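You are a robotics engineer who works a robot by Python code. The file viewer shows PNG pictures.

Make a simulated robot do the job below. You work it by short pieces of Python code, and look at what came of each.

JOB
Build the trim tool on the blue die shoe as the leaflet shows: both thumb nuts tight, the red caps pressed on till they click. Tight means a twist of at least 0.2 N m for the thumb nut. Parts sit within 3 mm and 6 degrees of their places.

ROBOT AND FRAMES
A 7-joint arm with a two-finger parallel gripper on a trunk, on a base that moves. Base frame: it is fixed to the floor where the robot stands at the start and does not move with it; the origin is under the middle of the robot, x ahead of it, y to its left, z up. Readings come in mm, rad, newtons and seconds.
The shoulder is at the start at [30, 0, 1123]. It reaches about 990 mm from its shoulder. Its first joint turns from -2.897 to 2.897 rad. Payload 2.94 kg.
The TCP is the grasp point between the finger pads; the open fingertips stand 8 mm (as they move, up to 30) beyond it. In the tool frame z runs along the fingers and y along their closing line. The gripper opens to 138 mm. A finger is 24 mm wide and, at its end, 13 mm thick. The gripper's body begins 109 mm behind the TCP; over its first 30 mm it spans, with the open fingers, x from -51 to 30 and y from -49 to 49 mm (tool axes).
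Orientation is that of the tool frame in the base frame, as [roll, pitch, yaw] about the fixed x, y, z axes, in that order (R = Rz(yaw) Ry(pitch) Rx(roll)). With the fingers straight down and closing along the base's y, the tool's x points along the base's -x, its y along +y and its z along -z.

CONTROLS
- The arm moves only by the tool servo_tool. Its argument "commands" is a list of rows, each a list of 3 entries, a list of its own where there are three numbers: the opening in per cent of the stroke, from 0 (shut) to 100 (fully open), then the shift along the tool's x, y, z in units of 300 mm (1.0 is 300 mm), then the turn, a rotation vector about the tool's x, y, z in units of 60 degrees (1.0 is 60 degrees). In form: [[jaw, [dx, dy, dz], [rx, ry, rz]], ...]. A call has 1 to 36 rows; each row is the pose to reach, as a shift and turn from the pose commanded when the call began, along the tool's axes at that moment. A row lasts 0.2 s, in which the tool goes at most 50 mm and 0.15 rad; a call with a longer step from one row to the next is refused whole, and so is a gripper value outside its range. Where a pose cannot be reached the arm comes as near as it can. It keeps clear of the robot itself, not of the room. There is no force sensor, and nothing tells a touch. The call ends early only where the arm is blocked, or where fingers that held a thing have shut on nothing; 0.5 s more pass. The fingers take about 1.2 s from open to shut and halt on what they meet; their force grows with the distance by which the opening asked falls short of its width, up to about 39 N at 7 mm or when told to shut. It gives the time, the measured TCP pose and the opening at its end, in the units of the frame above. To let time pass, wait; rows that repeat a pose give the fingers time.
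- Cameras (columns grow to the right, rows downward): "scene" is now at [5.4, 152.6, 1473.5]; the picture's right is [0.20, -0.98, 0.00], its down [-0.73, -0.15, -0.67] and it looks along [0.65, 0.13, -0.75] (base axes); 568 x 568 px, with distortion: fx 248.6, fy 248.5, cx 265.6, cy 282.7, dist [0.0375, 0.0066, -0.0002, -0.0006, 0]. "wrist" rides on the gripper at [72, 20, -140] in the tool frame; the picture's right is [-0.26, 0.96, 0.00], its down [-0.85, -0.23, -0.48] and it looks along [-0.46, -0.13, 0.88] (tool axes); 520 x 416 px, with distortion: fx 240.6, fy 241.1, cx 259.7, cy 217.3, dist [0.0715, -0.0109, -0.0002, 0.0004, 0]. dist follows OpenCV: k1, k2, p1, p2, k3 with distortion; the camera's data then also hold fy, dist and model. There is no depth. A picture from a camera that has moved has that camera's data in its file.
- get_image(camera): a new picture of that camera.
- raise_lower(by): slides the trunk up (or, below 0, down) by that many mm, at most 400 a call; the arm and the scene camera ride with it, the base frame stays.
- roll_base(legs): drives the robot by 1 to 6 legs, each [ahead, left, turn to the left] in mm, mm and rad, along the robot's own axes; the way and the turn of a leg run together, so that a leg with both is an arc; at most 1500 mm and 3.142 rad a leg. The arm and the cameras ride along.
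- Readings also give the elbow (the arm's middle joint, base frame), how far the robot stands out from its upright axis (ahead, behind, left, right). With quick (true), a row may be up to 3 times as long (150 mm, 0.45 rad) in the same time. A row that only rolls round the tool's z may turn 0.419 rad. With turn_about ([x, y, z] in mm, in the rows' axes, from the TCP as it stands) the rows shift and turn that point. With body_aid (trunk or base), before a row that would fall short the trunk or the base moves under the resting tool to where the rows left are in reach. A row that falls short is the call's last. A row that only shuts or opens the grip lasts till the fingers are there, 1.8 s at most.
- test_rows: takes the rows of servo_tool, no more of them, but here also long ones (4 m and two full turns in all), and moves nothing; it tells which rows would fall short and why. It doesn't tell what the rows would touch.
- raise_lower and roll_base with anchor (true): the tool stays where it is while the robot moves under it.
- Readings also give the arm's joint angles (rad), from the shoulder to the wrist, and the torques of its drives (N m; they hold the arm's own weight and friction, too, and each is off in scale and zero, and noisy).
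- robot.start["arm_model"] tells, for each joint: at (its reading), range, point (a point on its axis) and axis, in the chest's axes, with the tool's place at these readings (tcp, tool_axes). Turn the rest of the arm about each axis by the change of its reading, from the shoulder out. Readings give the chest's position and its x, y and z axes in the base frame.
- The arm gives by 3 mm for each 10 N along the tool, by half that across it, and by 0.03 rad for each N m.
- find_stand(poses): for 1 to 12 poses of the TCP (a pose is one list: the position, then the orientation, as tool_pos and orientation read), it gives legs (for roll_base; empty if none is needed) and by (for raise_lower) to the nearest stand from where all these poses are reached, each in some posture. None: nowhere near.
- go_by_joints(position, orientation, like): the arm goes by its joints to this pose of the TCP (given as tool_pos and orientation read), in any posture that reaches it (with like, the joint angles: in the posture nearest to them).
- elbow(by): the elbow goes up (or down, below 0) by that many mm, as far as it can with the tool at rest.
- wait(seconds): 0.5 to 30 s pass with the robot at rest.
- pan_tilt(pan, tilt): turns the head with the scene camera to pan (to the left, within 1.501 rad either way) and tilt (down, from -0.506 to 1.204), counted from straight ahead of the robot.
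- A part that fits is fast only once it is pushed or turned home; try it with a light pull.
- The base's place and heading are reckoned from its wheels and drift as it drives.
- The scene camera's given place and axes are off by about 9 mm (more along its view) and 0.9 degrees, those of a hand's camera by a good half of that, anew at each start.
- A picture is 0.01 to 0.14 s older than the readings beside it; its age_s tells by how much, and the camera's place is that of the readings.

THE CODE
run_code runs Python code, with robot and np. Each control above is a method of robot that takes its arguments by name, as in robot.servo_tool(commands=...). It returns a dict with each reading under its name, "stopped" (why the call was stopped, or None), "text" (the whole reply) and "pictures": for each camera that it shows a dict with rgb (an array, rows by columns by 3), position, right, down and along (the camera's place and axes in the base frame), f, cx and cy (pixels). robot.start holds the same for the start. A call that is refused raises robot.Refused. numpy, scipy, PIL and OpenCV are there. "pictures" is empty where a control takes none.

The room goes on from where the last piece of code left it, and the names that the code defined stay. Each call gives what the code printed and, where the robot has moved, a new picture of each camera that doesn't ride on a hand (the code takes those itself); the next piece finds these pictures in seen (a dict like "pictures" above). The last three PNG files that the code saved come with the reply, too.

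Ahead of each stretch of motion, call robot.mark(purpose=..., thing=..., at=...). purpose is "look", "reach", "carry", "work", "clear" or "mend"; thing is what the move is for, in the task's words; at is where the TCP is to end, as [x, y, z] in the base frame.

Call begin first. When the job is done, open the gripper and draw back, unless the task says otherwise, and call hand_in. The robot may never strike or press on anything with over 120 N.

Request:
begin()

```text
The code runs in /workdir/runs/start0.
time_s: 0.0
tool_pos: [332.6, -230.7, 1151.4]
orientation: [3.141, 0.0, -3.14]
gripper_width: 138.1
joint angles: [0.169, 0.0, -0.48, 1.841, -0.002, 1.3, -0.649]
joint torques: [0.75, -5.97, -0.13, -6.23, 0.0, -0.04, 0.05]
elbow: [57.8, -22.0, 1482.7]
trunk travel left (down, up): [-344.0, 110.0]
robot x, y, heading: [0.0, 3.3, 0.005]
stands out: [384.0, 283.0, 283.0, 323.0]
chest position: [-0.2, -1.1, 1122.0]
chest axes: [[1.0, 0.0, 0.0], [0.0, 1.0, 0.0], [0.0, 0.0, 1.0]]
head pan, tilt: [0.202, 0.841]
at 0 s; pictures: scene
```

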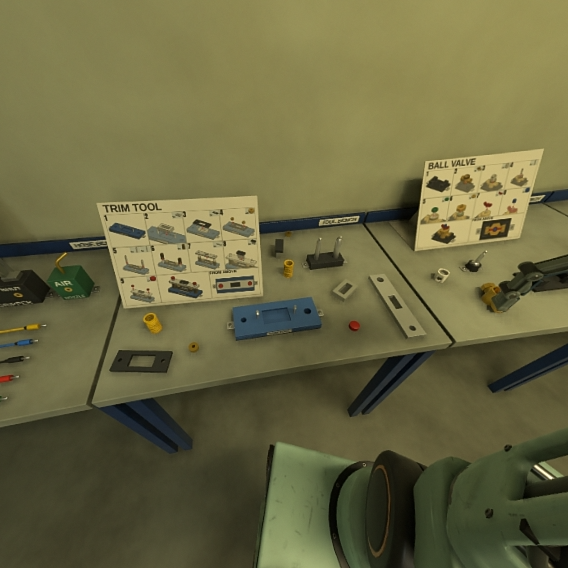

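```python
import cv2, json
from PIL import Image
print({k:(v if k not in('pictures',) else None) for k,v in robot.start.items()})
s=robot.get_image(camera='scene')
p=s['pictures']['scene']
print({k:v for k,v in p.items() if k!='rgb'})
def crop(rgb,box,sc,name):
    x0,y0,x1,y1=box
    im=cv2.resize(rgb[y0:y1,x0:x1],None,fx=sc,fy=sc,interpolation=cv2.INTER_CUBIC)
    Image.fromarray(im).save(name)
crop(p['rgb'],(90,185,280,315),6,'a.png')
crop(p['rgb'],(90,220,450,390),4,'b.png')
w=robot.get_image(camera='wrist')['pictures']['wrist']
print({k:v for k,v in w.items() if k!='rgb'})
Image.fromarray(w['rgb']).save('w.png')
```

```text
{'stopped': None, 'text': 'time_s: 0.0\ntool_pos: [332.6, -230.7, 1151.4]\norientation: [3.141, 0.0, -3.14]\ngripper_width: 138.1\njoint angles: [0.169, 0.0, -0.48, 1.841, -0.002, 1.3, -0.649]\njoint torques: [0.75, -5.97, -0.13, -6.23, 0.0, -0.04, 0.05]\nelbow: [57.8, -22.0, 1482.7]\ntrunk travel left (down, up): [-344.0, 110.0]\nrobot x, y, heading: [0.0, 3.3, 0.005]\nstands out: [384.0, 283.0, 283.0, 323.0]\nchest position: [-0.2, -1.1, 1122.0]\nchest axes: [[1.0, 0.0, 0.0], [0.0, 1.0, 0.0], [0.0, 0.0, 1.0]]\nhead pan, tilt: [0.202, 0.841]', 'time_s': 0.0, 'tool_pos': [332.6, -230.7, 1151.4], 'orientation': [3.141, 0.0, -3.14], 'gripper_width': 138.1, 'joint angles': [0.169, 0.0, -0.48, 1.841, -0.002, 1.3, -0.649], 'joint torques': [0.75, -5.97, -0.13, -6.23, 0.0, -0.04, 0.05], 'elbow': [57.8, -22.0, 1482.7], 'trunk travel left (down, up)': [-344.0, 110.0], 'robot x, y, heading': [0.0, 3.3, 0.005], 'stands out': [384.0, 283.0, 283.0, 323.0], 'chest position': [-0.2, -1.1, 1122.0], 'chest axes': [[1.0, 0.0, 0.0], [0.0, 1.0, 0.0], [0.0, 0.0, 1.0]], 'head pan, tilt': [0.202, 0.841], 'pictures': None, 'arm_model': {'at': [0.17017, -0.00052, -0.47997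, 1.84167, -0.00105, 1.30027, -0.64961], 'range': [[-2.86234, 2.86234], [-1.46608, 2.05949], [-2.56563, 2.56563], [0.03491, 2.56563], [-2.86234, 2.86234], [-2.00713, 2.00713], [-3.00197, 3.00197]], 'point': [[30.0, 0.0, -140.0], [30.0, 0.0, 0.0], [29.9, 0.0, 108.0], [57.0, -20.7, 360.0], [150.2, -91.5, 363.1], [332.8, -230.3, 299.5], [332.8, -230.4, 229.5]], 'axis': [[0.0, 0.0, -1.0], [0.1693, 0.9856, 0.0], [-0.0006, 0.0001, 1.0], [0.6052, 0.7961, 0.0003], [0.7672, -0.5832, -0.267], [0.605, 0.7962, -0.0007], [-0.0002, -0.0008, -1.0]], 'slides': [False, False, False, False, False, False, False], 'tcp': [332.8, -230.5, 27.5], 'tool_axes': [[-1.0, 0.0002, 0.0002], [0.0002, 1.0, -0.0008], [-0.0002, -0.0008, -1.0]]}}
{'position': array([   5.4,  152.6, 1473.5]), 'right': array([ 0.2012, -0.9796,  0.    ]), 'down': array([-0.7299, -0.1499, -0.6669]), 'along': array([ 0.6533,  0.1342, -0.7451]), 'f': 248.6, 'cx': 265.6, 'cy': 282.7, 'fy': 248.5, 'dist': array([ 0.0375,  0.0066, -0.0002, -0.0006,  0.    ]), 'model': 'radial', 'age_s': 0.047}
{'position': array([ 260.9, -211.3, 1291.2]), 'right': array([2.62e-01, 9.65e-01, 4.00e-04]), 'down': array([ 0.8482, -0.2305,  0.4768]), 'along': array([ 0.4603, -0.1246, -0.879 ]), 'f': 240.6, 'cx': 259.7, 'cy': 217.3, 'fy': 241.1, 'dist': array([ 0.0715, -0.0109, -0.0002,  0.0004,  0.    ]), 'model': 'radial', 'age_s': 0.039}
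at 0 s; pictures: a.png, b.png, w.png
```

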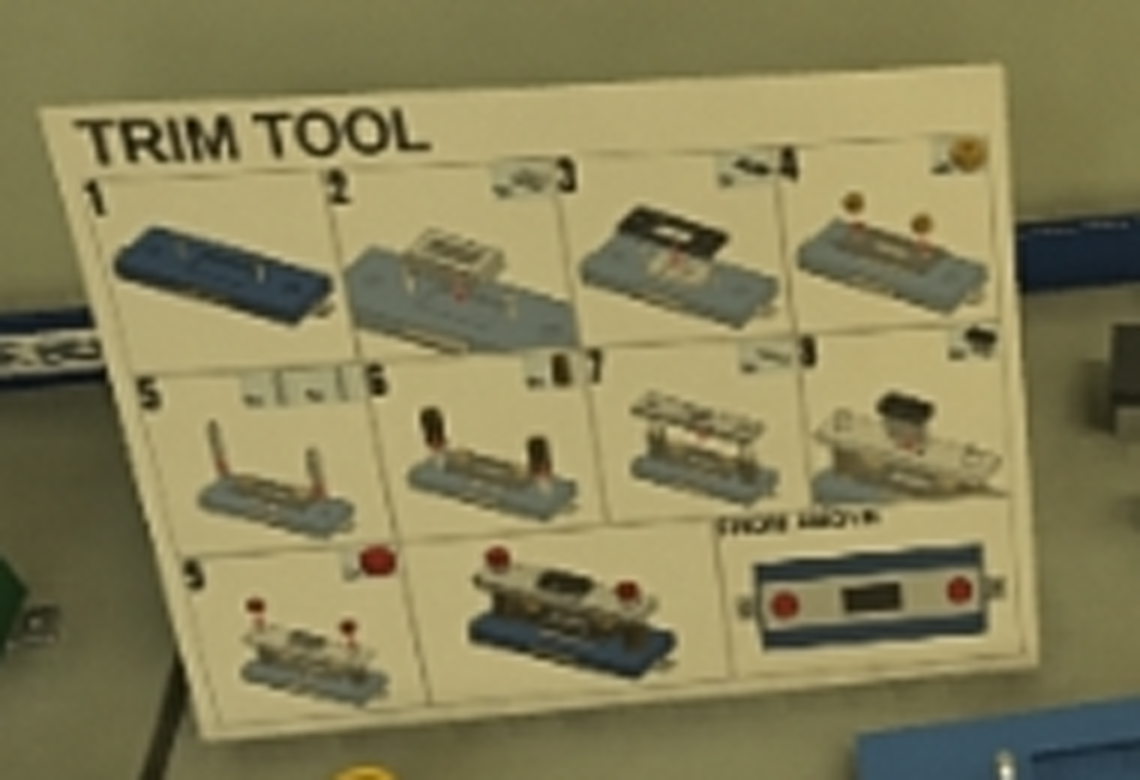

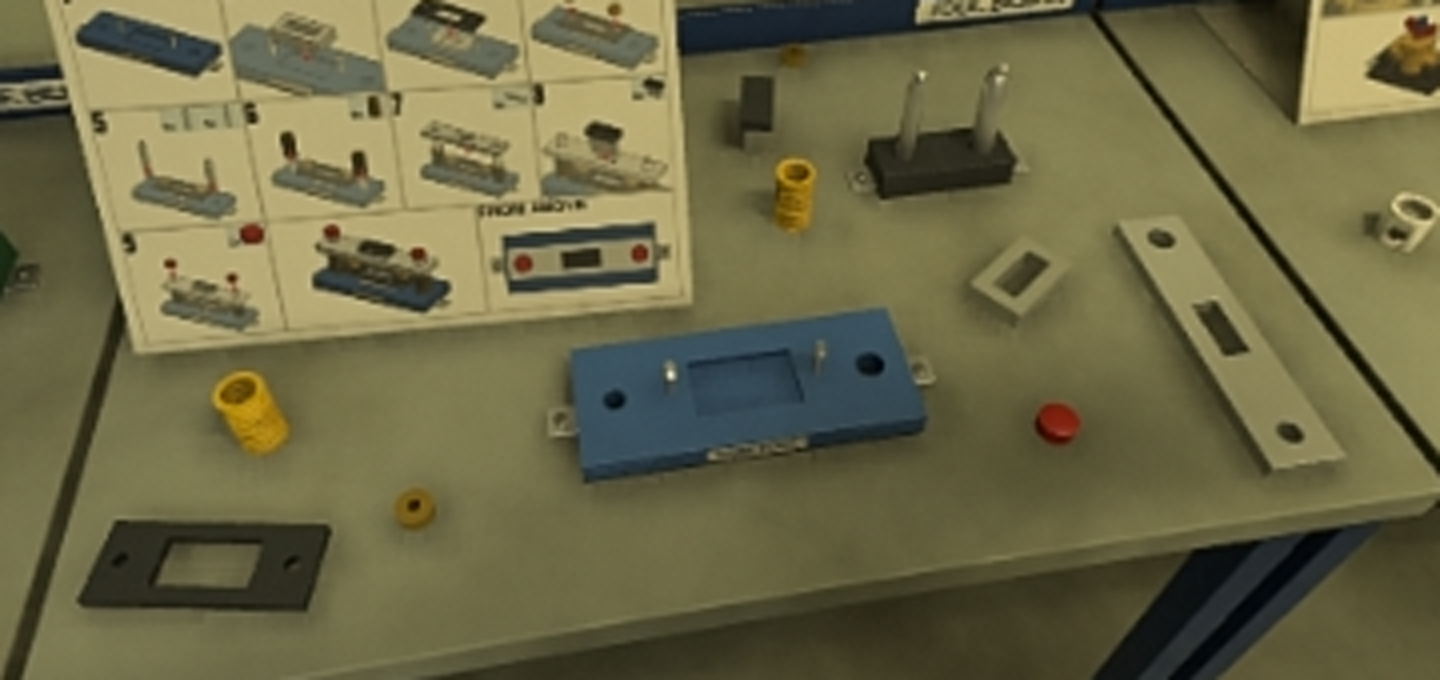

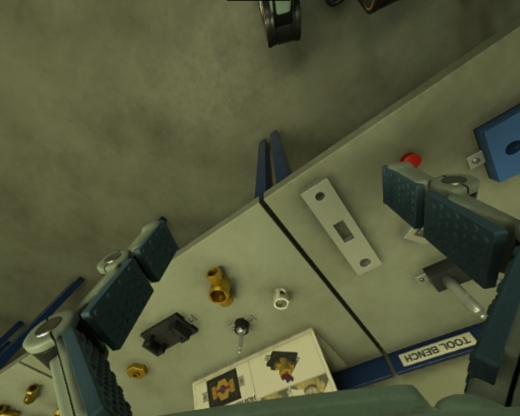

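```python
from scipy.spatial.transform import Rotation as Rot
from scipy.optimize import least_squares
def K(p): return np.array([[p['f'],0,p['cx']],[0,p['fy'],p['cy']],[0,0,1.]])
def Rc(p):
    M=np.array([p['right'],p['down'],p['along']]).T
    u,s,vt=np.linalg.svd(M); return u@vt
def ray(p,uv):
    n=cv2.undistortPoints(np.array([[uv]],float),K(p),np.array(p['dist'],float))[0,0]
    d=Rc(p)@np.array([n[0],n[1],1]); return d/np.linalg.norm(d)
def onz(p,uv,z):
    d=ray(p,uv); o=np.array(p['position'],float); return o+d*(z-o[2])/d[2]
def proj(p,X):
    X=np.atleast_2d(np.array(X,float)); Y=(X-np.array(p['position']))@Rc(p)
    return cv2.projectPoints(Y,np.zeros(3),np.zeros(3),K(p),np.array(p['dist'],float))[0][:,0]
def tri(obs):
    A=np.zeros((3,3));b=np.zeros(3)
    for p,uv in obs:
        d=ray(p,uv);M=np.eye(3)-np.outer(d,d);A+=M;b+=M@np.array(p['position'])
    X=np.linalg.solve(A,b)
    return X,[np.round(proj(p,X)[0]-uv,1) for p,uv in obs]
def shot(cam,n=6):
    ps=[robot.get_image(camera=cam)['pictures'][cam] for i in range(n)]
    p=dict(ps[-1]); p['rgbf']=np.mean([q['rgb'].astype(np.float32) for q in ps],0); p['rgb']=np.clip(p['rgbf']+.5,0,255).astype(np.uint8); return p
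def crop(p,box,sc,name,grid=10,gain=1.0,pts=None):
    rgb=p['rgb'] if isinstance(p,dict) else p
    x0,y0,x1,y1=[int(v) for v in box]
    x0=max(x0,0);y0=max(y0,0);x1=min(x1,rgb.shape[1]);y1=min(y1,rgb.shape[0])
    im=cv2.resize(np.clip(rgb[y0:y1,x0:x1].astype(np.float32)*gain,0,255),None,fx=sc,fy=sc,interpolation=cv2.INTER_CUBIC)
    im=np.ascontiguousarray(np.clip(im,0,255).astype(np.uint8))
    if grid:
        for x in range((x0//grid+1)*grid,x1,grid):
            X=int((x-x0+.5)*sc); cv2.line(im,(X,0),(X,8),(255,255,255),1); cv2.putText(im,str(x),(X-12,20),0,0.38,(255,255,255),1)
        for y in range((y0//grid+1)*grid,y1,grid):
            Y=int((y-y0+.5)*sc); cv2.line(im,(0,Y),(8,Y),(255,255,255),1); cv2.putText(im,str(y),(10,Y+4),0,0.38,(255,255,255),1)
    if pts is not None:
        for u,v in pts:
            cv2.circle(im,(int(round((u-x0+.5)*sc-.5)),int(round((v-y0+.5)*sc-.5))),1,(255,0,255),-1)
    Image.fromarray(im).save(name); return im
S0=shot('scene',12); W0=shot('wrist',8)
crop(S0,(90,190,270,315),7,'a.png',grid=0,gain=1.3)
crop(S0,(215,220,435,350),6,'b.png',gain=1.3)
crop(W0,(290,90,520,340),5,'w.png',gain=1.4)
```

```text
at 0 s; pictures: a.png, b.png, w.png
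```

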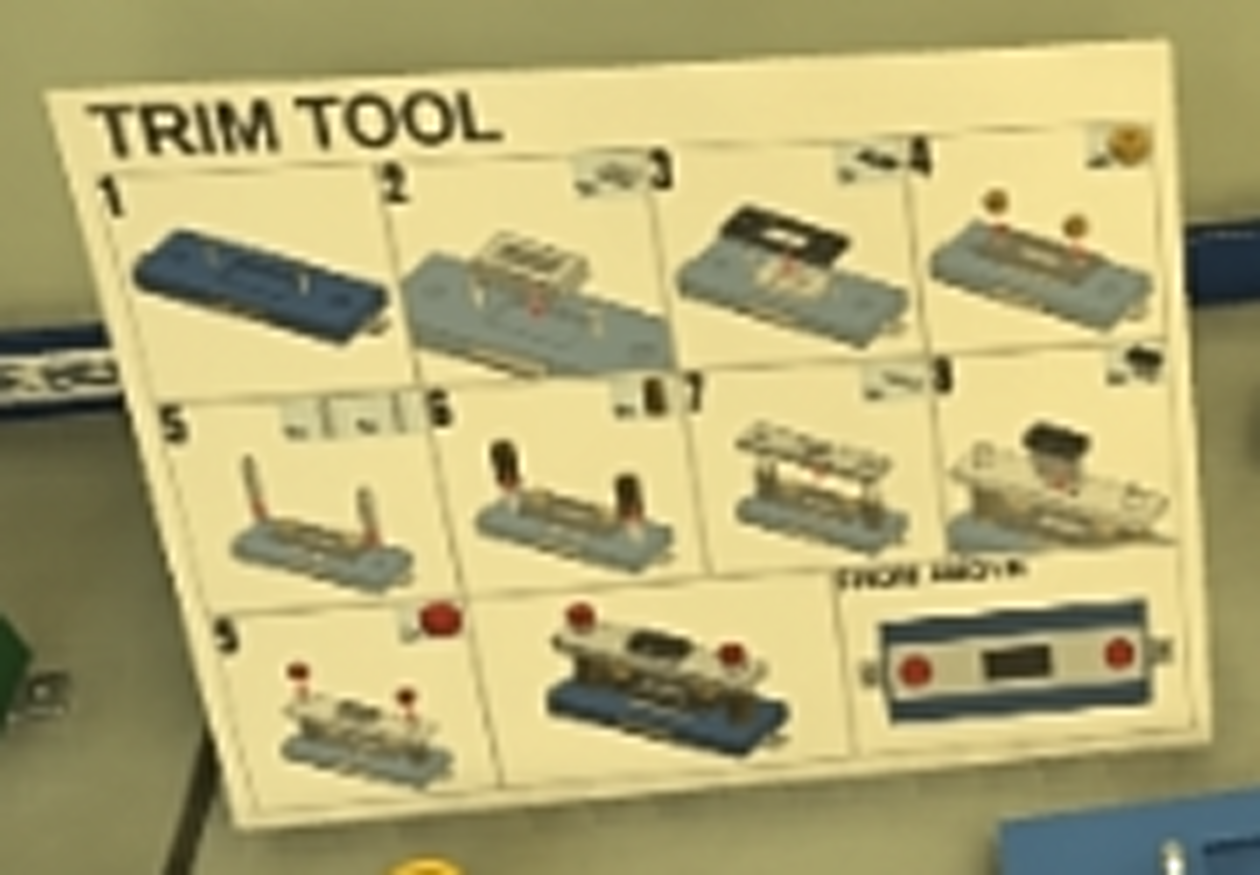

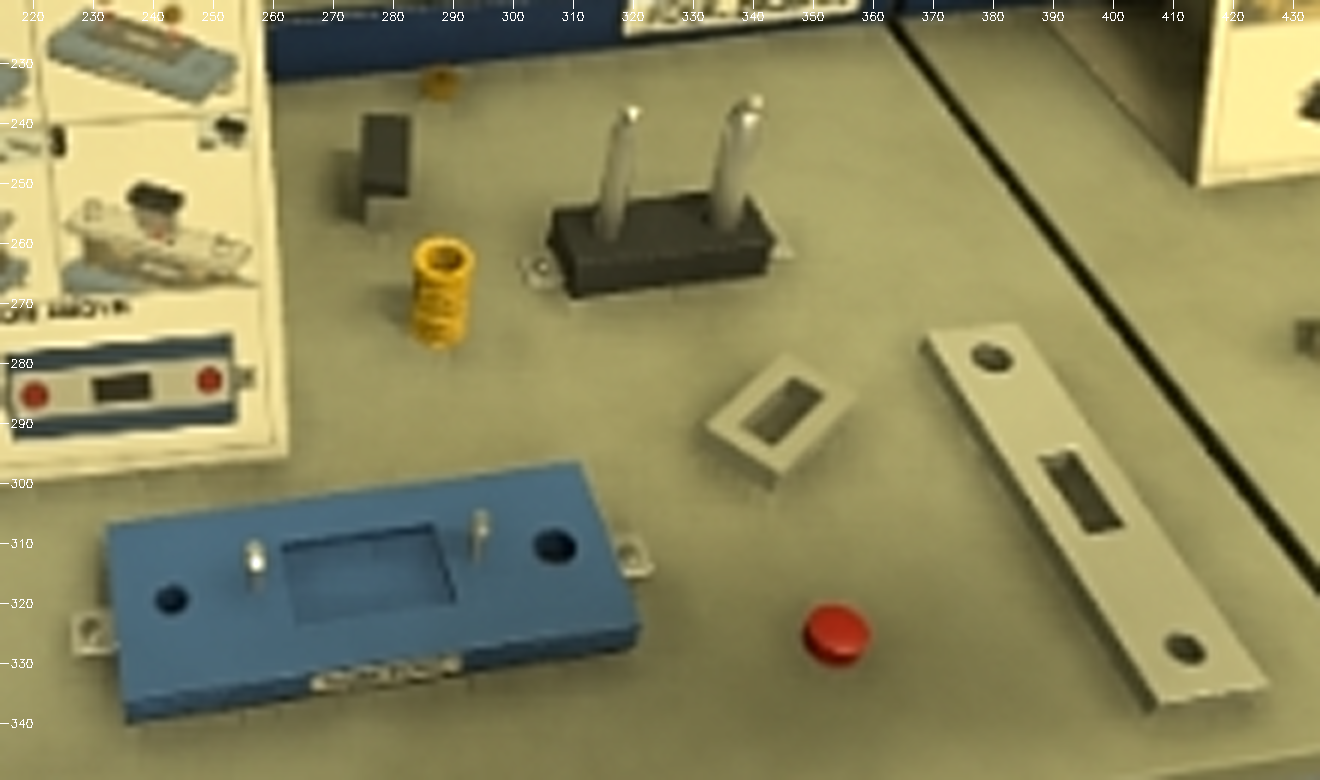

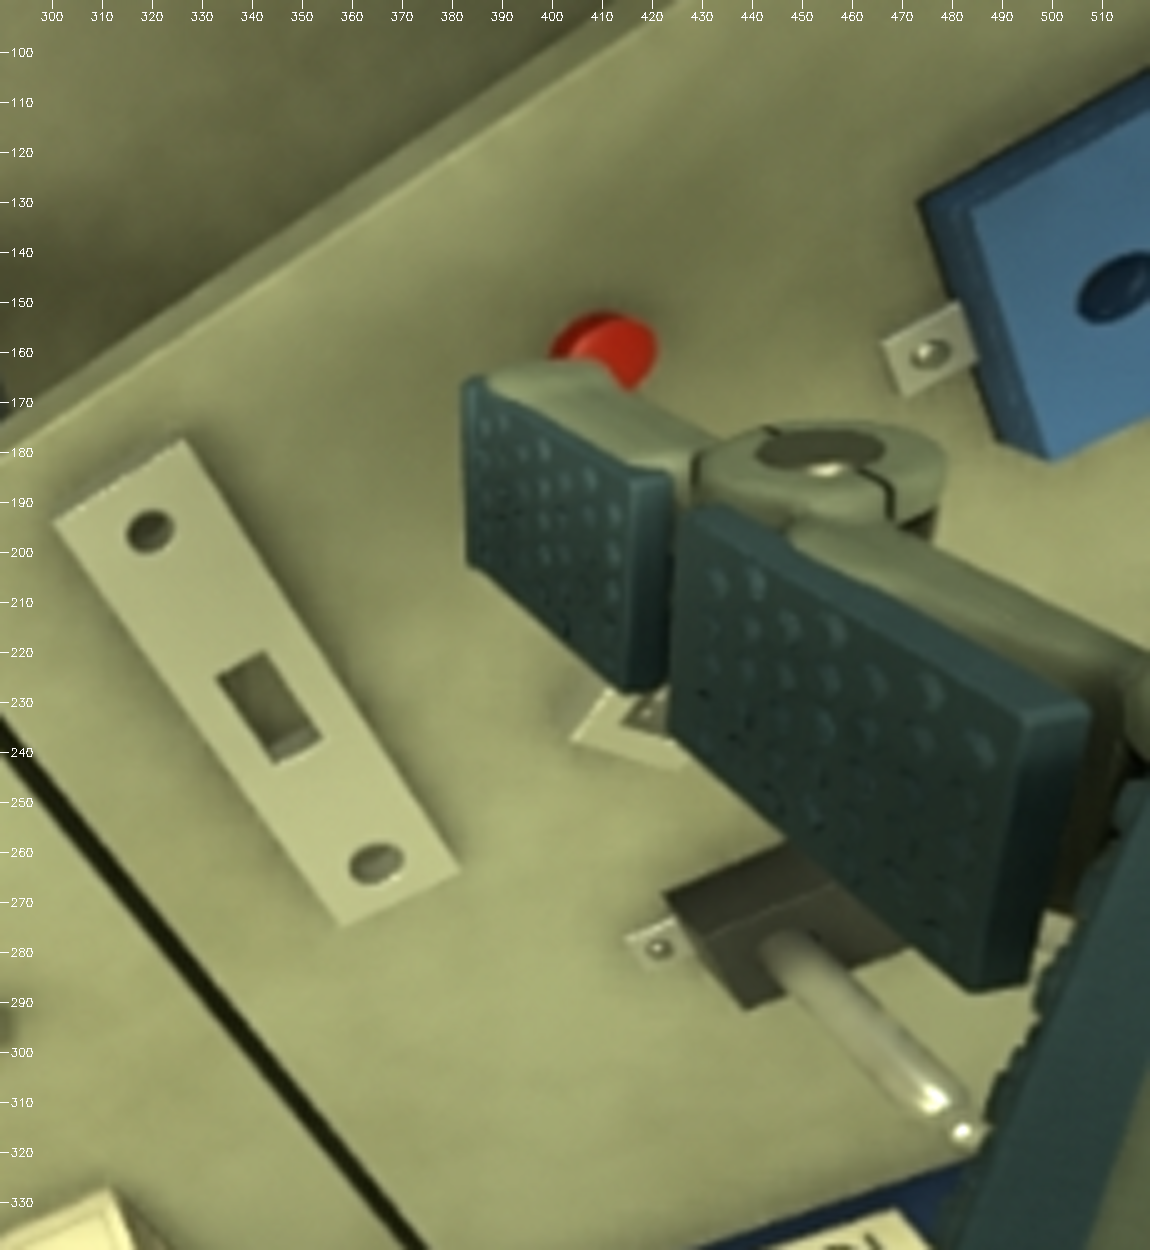

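```python
np.set_printoptions(precision=1,suppress=True,linewidth=160)
def sb(x,y): return (215+x/6-.5,220+y/6-.5)
def wb(x,y): return (290+x/5-.5,90+y/5-.5)
for n,a,b in [('hole near',(1186,648),(150,531)),('hole far',(992,357),(377,863)),('c1',(1269,686),(53,522)),('c2',(1156,704),(184,439)),('c3',(925,330),(461,869)),('c4',(1019,323),(342,926)),('shoe fr',(639,624),(972,212)),('shoe br',(581,461),(1050,461)),('shoehole',(555,546),(1120,287)),('bolt',(629,553),(930,353)),('post',(754,100),(965,1133))]:
    print(n,*tri([(S0,sb(*a)),(W0,wb(*b))]))
```

```text
hole near [ 445.1 -156.7  894.4] [array([-1. , -3.3]), array([-2.7, -4.2])]
hole far [608.4 -91.4 899.9] [array([ 0.2, -3. ]), array([-2. , -4.6])]
c1 [ 434.2 -188.9  891.5] [array([-1.2, -3.4]), array([-2.7, -4.1])]
c2 [ 415.8 -140.5  890.5] [array([-1.2, -3.6]), array([-3. , -4.5])]
c3 [622.  -59.2 898.4] [array([ 0.2, -2.6]), array([-1.9, -4.1])]
c4 [ 636.1 -107.5  901.2] [array([ 0.3, -3. ]), array([-1.9, -4.7])]
shoe fr [402.8  82.3 903.5] [array([-0.5, -3.7]), array([-3.9, -5.7])]
shoe br [489.5 114.6 906.4] [array([-0.1, -3.3]), array([-3.7, -5.3])]
shoehole [436.3 122.9 906.2] [array([-0.3, -3.5]), array([-4.1, -5.6])]
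bolt [450.2  87.2 891.2] [array([-0.3, -3.4]), array([-3.5, -5.2])]
post [675.8  50.  996.2] [array([ 0.8, -3.3]), array([-3.5, -6.9])]
at 0 s; pictures: none, as the robot has not moved
```

```python
ZT=885
for n,uv,h in [('die',(345,287.5),18),('cap',(353.5,324.5),10),('nutL',(193,346.5),10),('nutB',(287.5,232.5),10),('punch',(279,245),40),('spring1',(288,262),45),('spring2',(150,317),45),('black L',(120,359.5),5),('black R',(163,360.5),5),('shoe holeL',(243,319),20),('shoe holeR',(307,310.5),20),('studL',(257.5,317),20),('studR',(294,312.5),20),('post1',(316,258),25),('post2',(335.5,256),25),('leaf BL',(123.5,307.5),0),('leaf BR',(262.5,295),0),('bench FL',(93,404),0),('bench FR',(451,342),0),('bench BR',(362,224),0),('back',(260,233),0),('platehole n',(412,327.5),10),('platehole f',(380,279),10)]:
    print(n,onz(S0,uv,ZT+h))
crop(S0,(70,290,230,410),7,'a.png',gain=1.3)
crop(S0,(0,150,284,434),4,'b.png',grid=20,gain=1.3)
crop(S0,(284,130,568,414),4,'c.png',grid=20,gain=1.3)
```

```text
die [534.7  16.7 903. ]
cap [411.8  -6.4 895. ]
nutL [263.6 392.9 895. ]
nutB [780.5 226.7 895. ]
punch [665.2 241.3 925. ]
spring1 [582.5 198.7 930. ]
spring2 [304.9 519.6 930. ]
black L [199.8 554.1 890. ]
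black R [216.9 451.5 890. ]
shoe holeL [362.1 288.4 905. ]
shoe holeR [425.2 121.  905. ]
studL [376.2 251.3 905. ]
studR [411.1 155.6 905. ]
post1 [641.5 111.8 910. ]
post2 [664.4  48.6 910. ]
leaf BL [345.  640.1 885. ]
leaf BR [470.3 257.7 885. ]
bench FL [100.4 553.7 885. ]
bench FR [ 416.8 -249.2  885. ]
bench BR [906.8 -55.1 885. ]
back [769.4 331.6 885. ]
platehole n [ 434.3 -156.6  895. ]
platehole f [600.1 -92.2 895. ]
at 0 s; pictures: a.png, b.png, c.png
```

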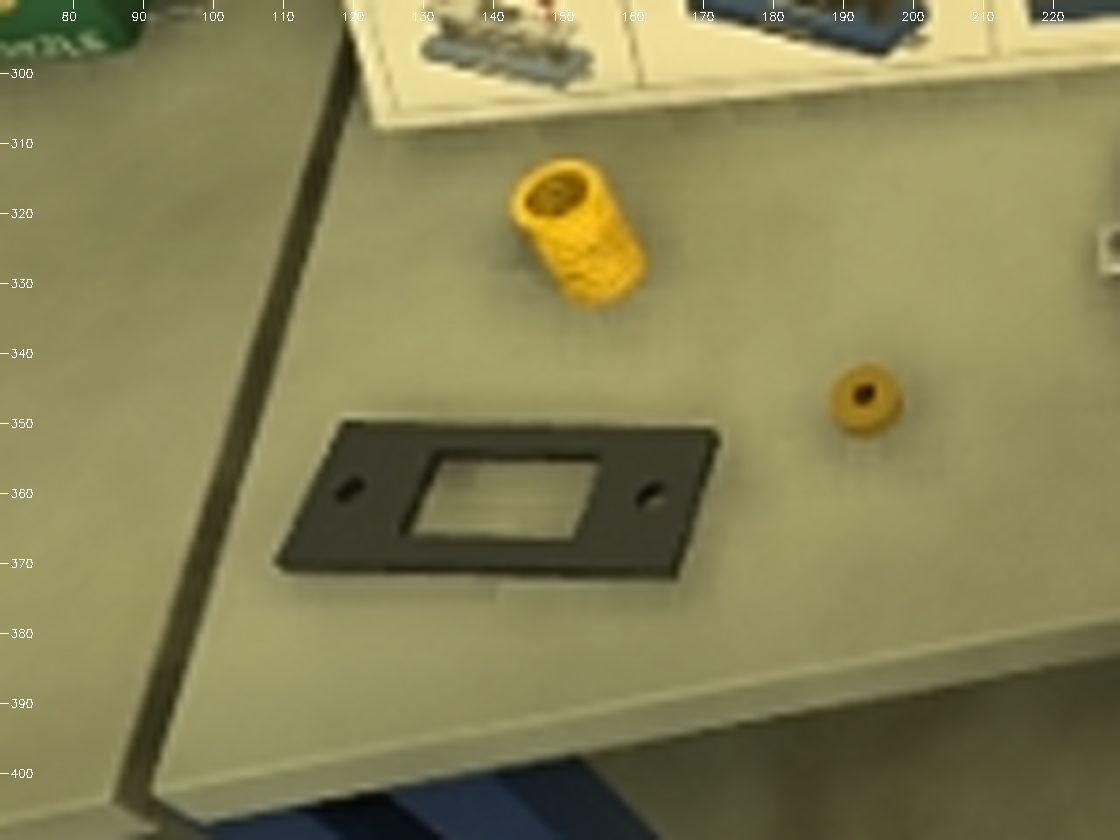

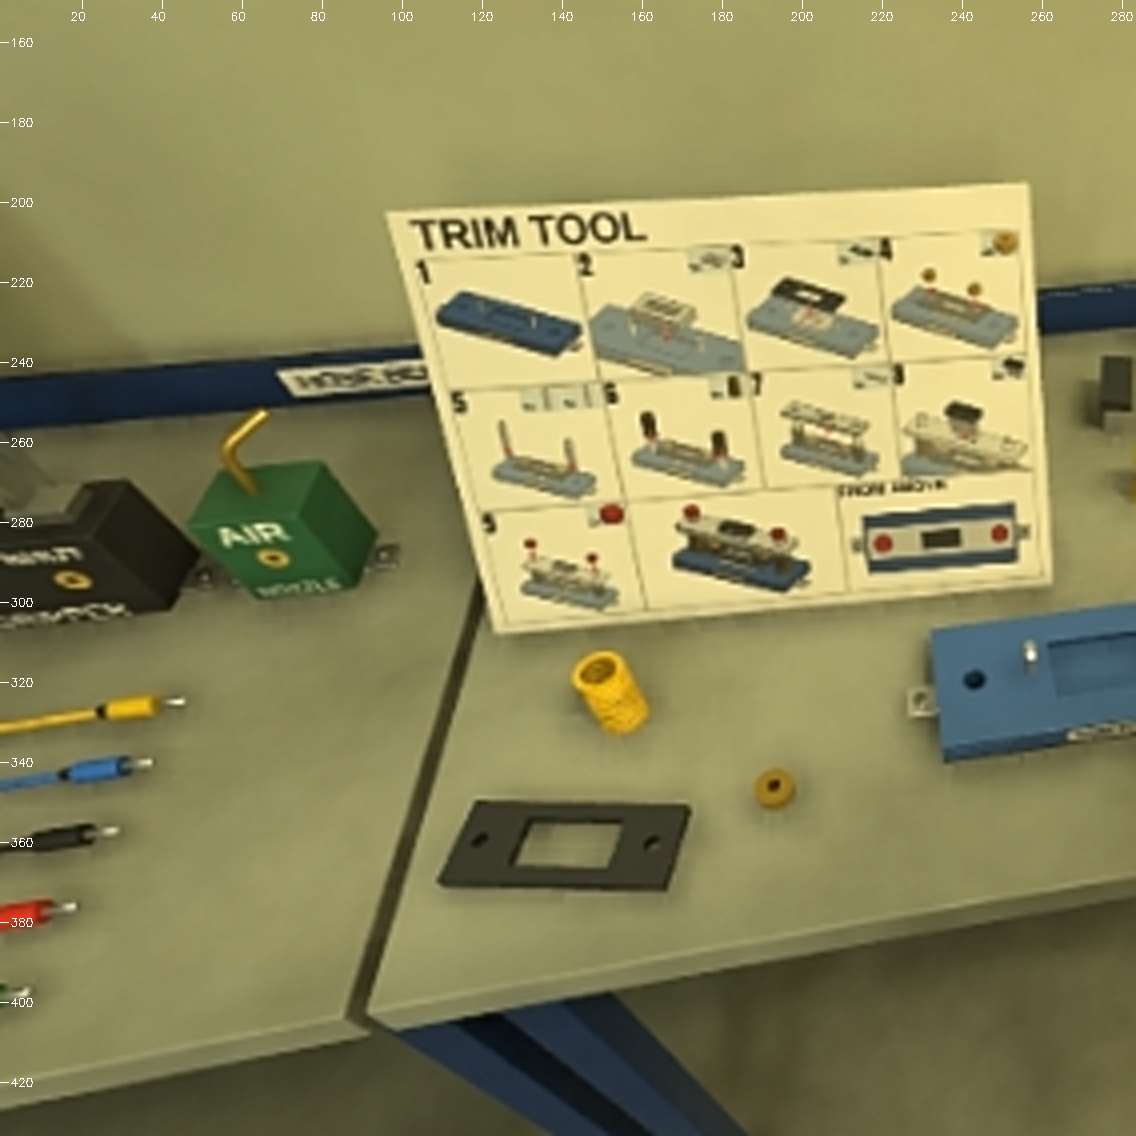

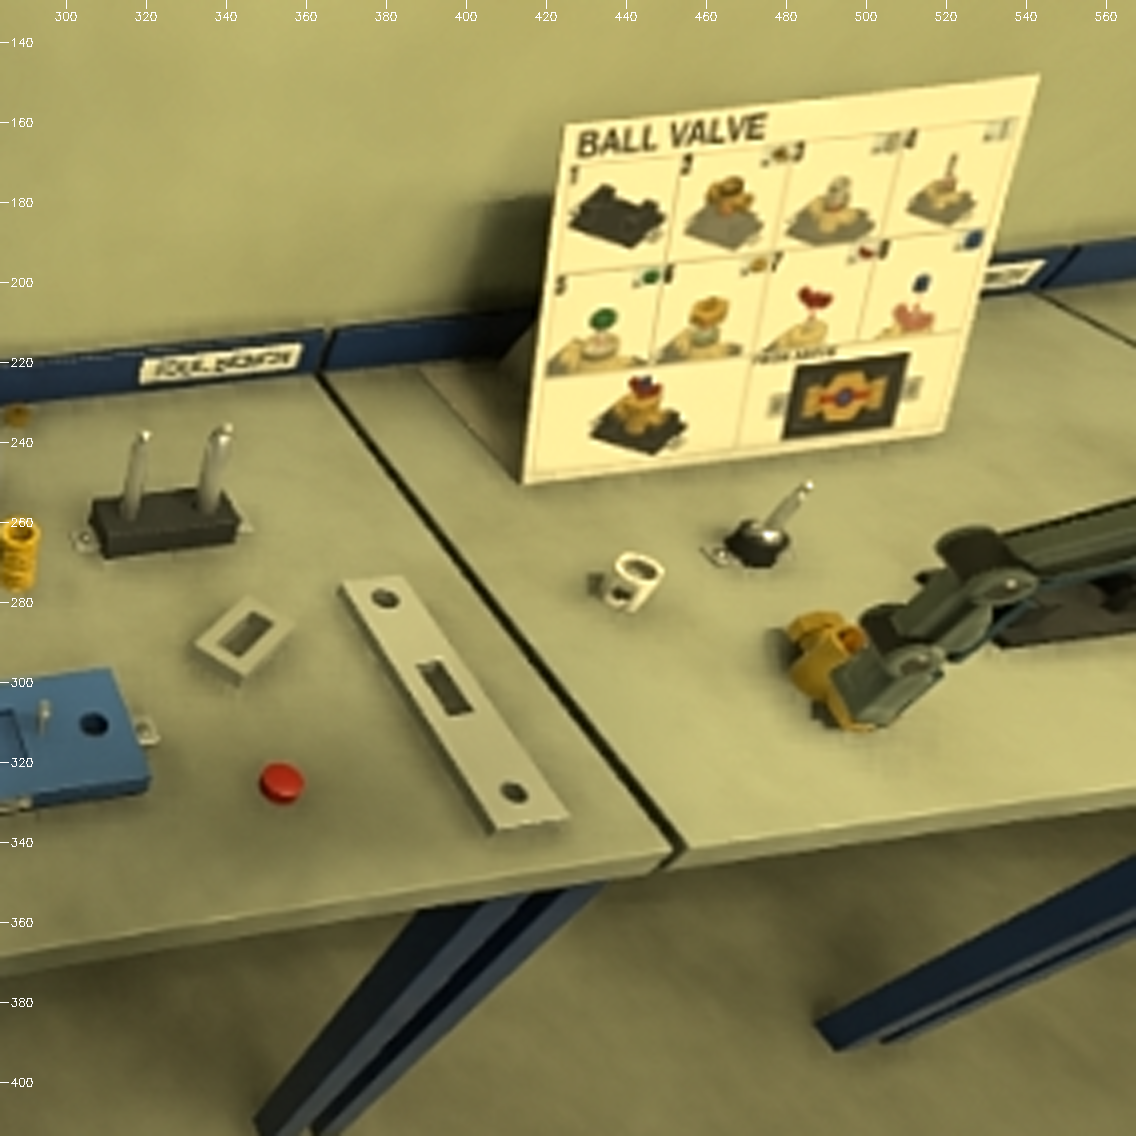

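```python
def rect(p,uvs,z):
    P=np.array([onz(p,uv,z) for uv in uvs]); e=np.roll(P,-1,0)-P
    print(' c',P.mean(0),'len',np.linalg.norm(e,axis=1),'ang',np.degrees(np.arctan2(e[:,1],e[:,0]))); return P
print('die');rect(S0,[sb(706,426),sb(785,354),sb(857,395),sb(779,471)],901)
print('shoe');rect(S0,[sb(105,525),sb(581,461),sb(639,624),sb(124,707)],905)
print('pocket');rect(S0,[sb(281,543),sb(432,522),sb(457,602),sb(297,625)],905)
print('plate');rect(S0,[sb(925,330),sb(1019,323),sb(1269,686),sb(1156,704)],895)
def sa(x,y): return (70+x/7-.5,290+y/7-.5)
print('black');rect(S0,[sa(343,421),sa(721,429),sa(679,578),sa(274,568)],890)
print('blackwin');rect(S0,[sa(434,449),sa(604,453),sa(578,541),sa(400,537)],890)
print('punch');rect(S0,[sb(363,114),sb(412,114),sb(409,185),sb(360,185)],925)

AM=robot.start['arm_model']
def fk(q,chest=np.array([0,0,1122.])):
    T=np.eye(4); pts=[]
    for i in range(7):
        a=np.array(AM['axis'][i]);a/=np.linalg.norm(a);pt=np.array(AM['point'][i])
        pts.append((T@np.r_[pt,1])[:3]+chest)
        R=Rot.from_rotvec(a*(q[i]-AM['at'][i])).as_matrix();M=np.eye(4);M[:3,:3]=R;M[:3,3]=pt-R@pt;T=T@M
    return (T@np.r_[AM['tcp'],1])[:3]+chest,T[:3,:3]@np.array(AM['tool_axes']).T,pts
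def Rdown(yaw,tilt=0):
    # yaw deg: heading of -tool x (where the wrist camera looks); tilt deg: fingers lean that way
    return Rot.from_euler('z',yaw,degrees=True).as_matrix()@Rot.from_euler('y',-tilt,degrees=True).as_matrix()@np.diag([-1.,1,-1])
def eul(R): return list(Rot.from_matrix(R).as_euler('xyz'))
def Rof(r): return Rot.from_euler('xyz',r['orientation']).as_matrix()
def ext(w): return 30-100*(1-np.sqrt(1-((w/2-6)/100)**2))
poses={'die':([535,17,920],-35),'shoe':([394,205,940],-69),'shoe2':([394,205,940],111),'black':([208,503,916],100),'nutL':([264,393,917],56),'nutB':([780,227,917],17),'post':([664,49,1090],20),'punch':([665,241,940],10)}
for k,(p_,y) in poses.items():
    r=robot.find_stand(poses=[list(map(float,p_))+eul(Rdown(y))]); print(k,r['text'])
```

```text
die
 c [534.8  16.7 901. ] len [69.8 41.5 69.9 41.6] ang [ -33.8 -121.6  146.3   58.2]
shoe
 c [391.9 204.2 905. ] len [231.6  93.9 229.6  97.2] ang [ -68.8 -159.6  112.    21.6]
pocket
 c [393.2 204.  905. ] len [72.  45.4 73.1 45.2] ang [ -68.7 -157.3  111.2   21.3]
plate
 c [ 516.5 -123.5  895. ] len [ 51.2 221.8  52.1 225.9] ang [ -72.7 -158.9  111.9   20.8]
black
 c [207.5 501.7 890. ] len [134.4  53.8 135.5  53. ] ang [ -80.4 -168.6   99.3   10.3]
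blackwin
 c [208.1 502.7 890. ] len [59.8 31.9 60.3 31.9] ang [ -80.5 -166.8   99.5   12.3]
punch
 c [668.9 242.5 925. ] len [28.7 63.3 27.3 63.2] ang [ -78.4 -172.6  101.6    8.7]
die legs: []
by: 0.0
shoe legs: []
by: 0.0
shoe2 legs: []
by: 0.0
black legs: []
by: 0.0
nutL legs: []
by: 0.0
nutB legs: [[300.0, 75.0, 0.0], [0.0, 0.0, 0.262]]
by: -200.0
post legs: [[150.0, 0.0, 0.0]]
by: 0.0
punch legs: [[150.0, 0.0, 0.0]]
by: 0.0
at 0 s; pictures: scene
```

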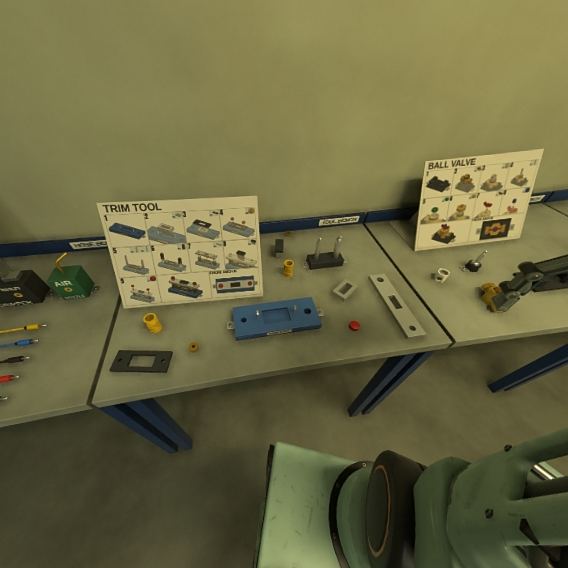

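```python
robot.mark(purpose='reach',thing='die insert (step up to the bench)',at=[505,-46,1151])
r=robot.roll_base(legs=[[122,25,0.37]]); print(r['text'])
S1=shot('scene',8); W1=shot('wrist',8); r1=r
crop(W1,(0,0,520,416),2.5,'w.png',grid=20,gain=1.3)
crop(S1,(100,180,568,480),3,'a.png',grid=20,gain=1.3)
```

```text
time_s: 1.8
tool_pos: [505.4, -51.7, 1151.3]
orientation: [-3.139, 0.0, -2.785]
gripper_width: 138.1
joint angles: [0.169, 0.0, -0.48, 1.841, -0.002, 1.3, -0.649]
joint torques: [0.91, -6.27, 0.21, -6.08, 0.07, -0.09, 0.01]
elbow: [172.0, 48.2, 1484.9]
trunk travel left (down, up): [-344.0, 110.0]
robot x, y, heading: [113.8, 48.1, 0.355]
stands out: [384.0, 283.0, 283.0, 323.0]
chest position: [112.1, 45.7, 1122.9]
chest axes: [[0.9367, 0.3501, -0.0002], [-0.3501, 0.9367, -0.0001], [0.0001, 0.0001, 1.0]]
head pan, tilt: [0.202, 0.841]
at 2 s; pictures: scene, w.png, a.png
```

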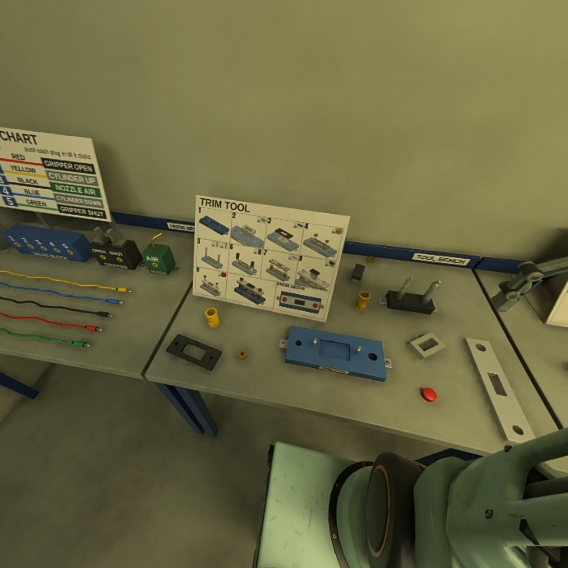

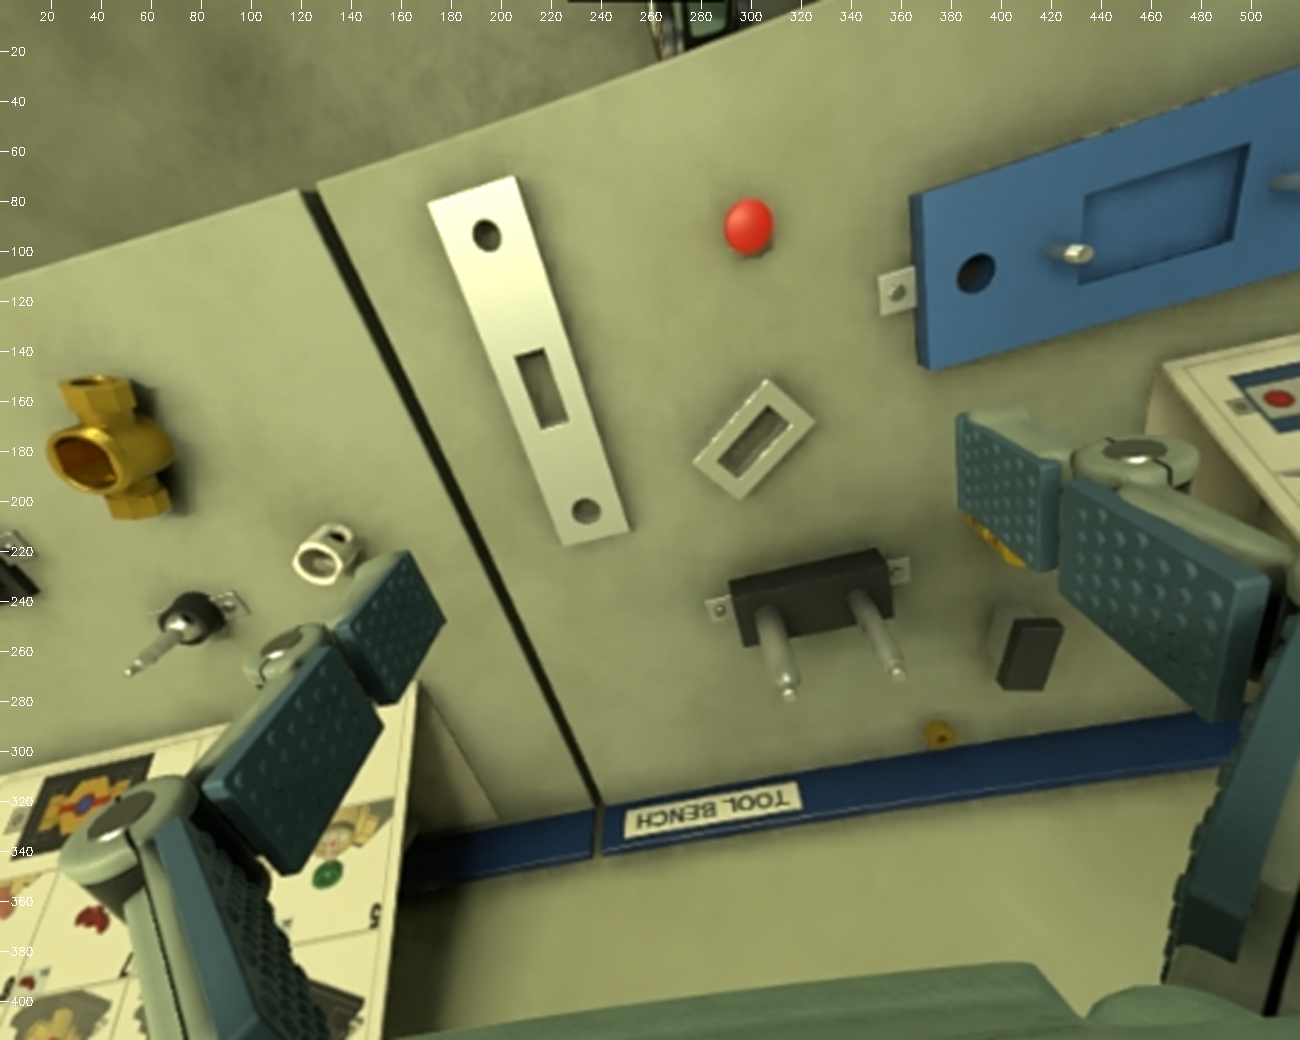

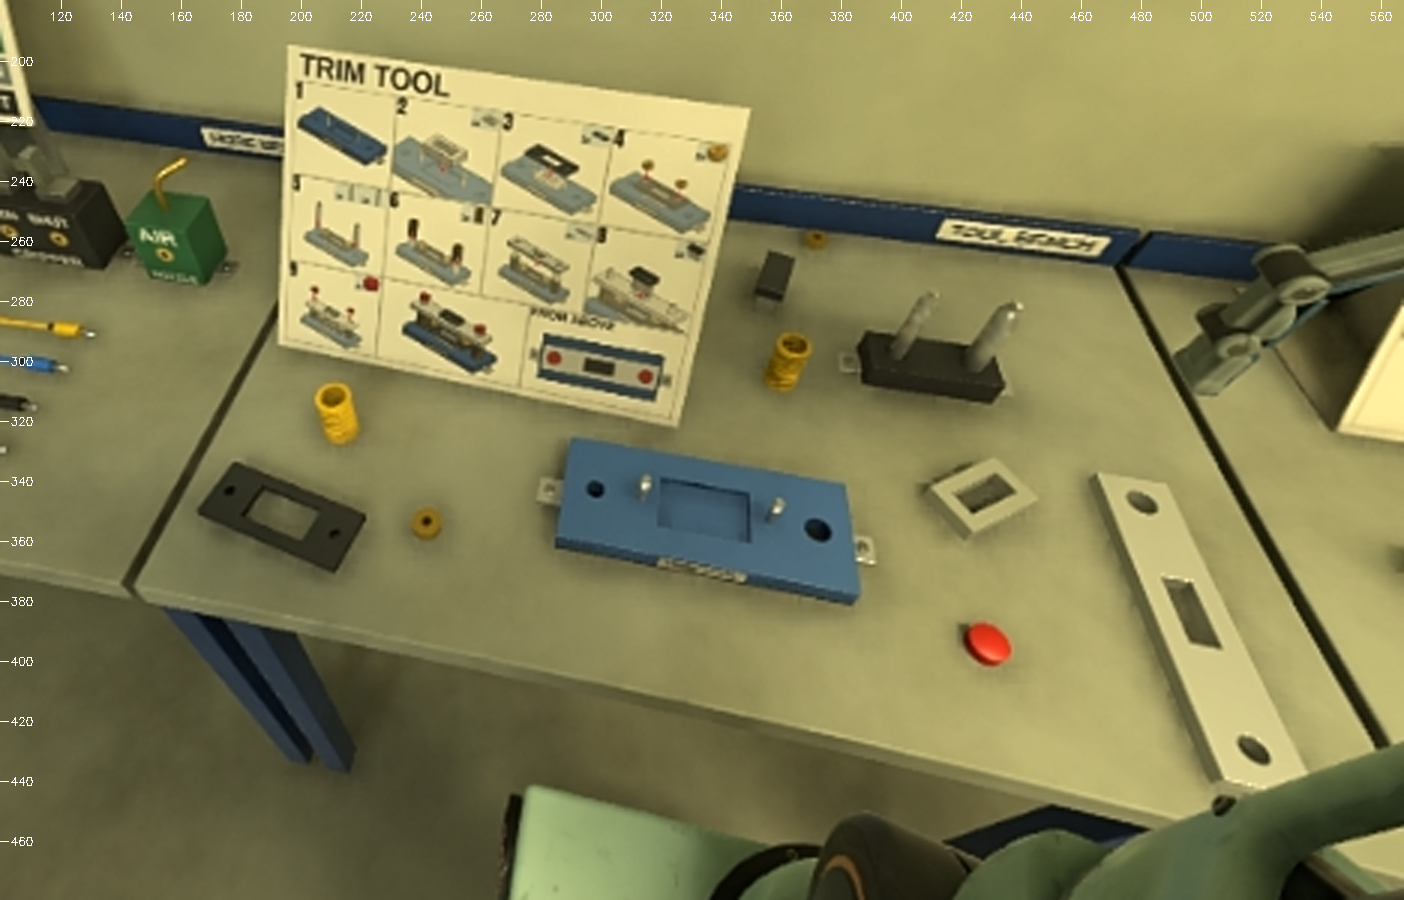

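```python
crop(W1,(260,60,400,210),8,'w.png',gain=1.3)
crop(W1,(270,200,440,320),8,'b.png',gain=1.5)
crop(S1,(330,245,500,415),7,'a.png',gain=1.3)
print(tri([(S1,(428.7,394)),(W1,(299.3,90))]))
print(tri([(S1,(372,355.8)),(W1,(390,108.8))]))
print(tri([(S1,(480,346.5)),(W1,(234,204))]))
```

```text
(array([427.3,  -8.1, 884.8]), [array([-2.6, -3.9]), array([-3.8, -4.6])])
(array([440.4, 123.1, 901.7]), [array([-1.2, -3.4]), array([-3.2, -4.7])])
(array([617.4, -94.8, 889.3]), [array([-2., -3.]), array([-2.7, -3.2])])
at 2 s; pictures: w.png, b.png, a.png
```

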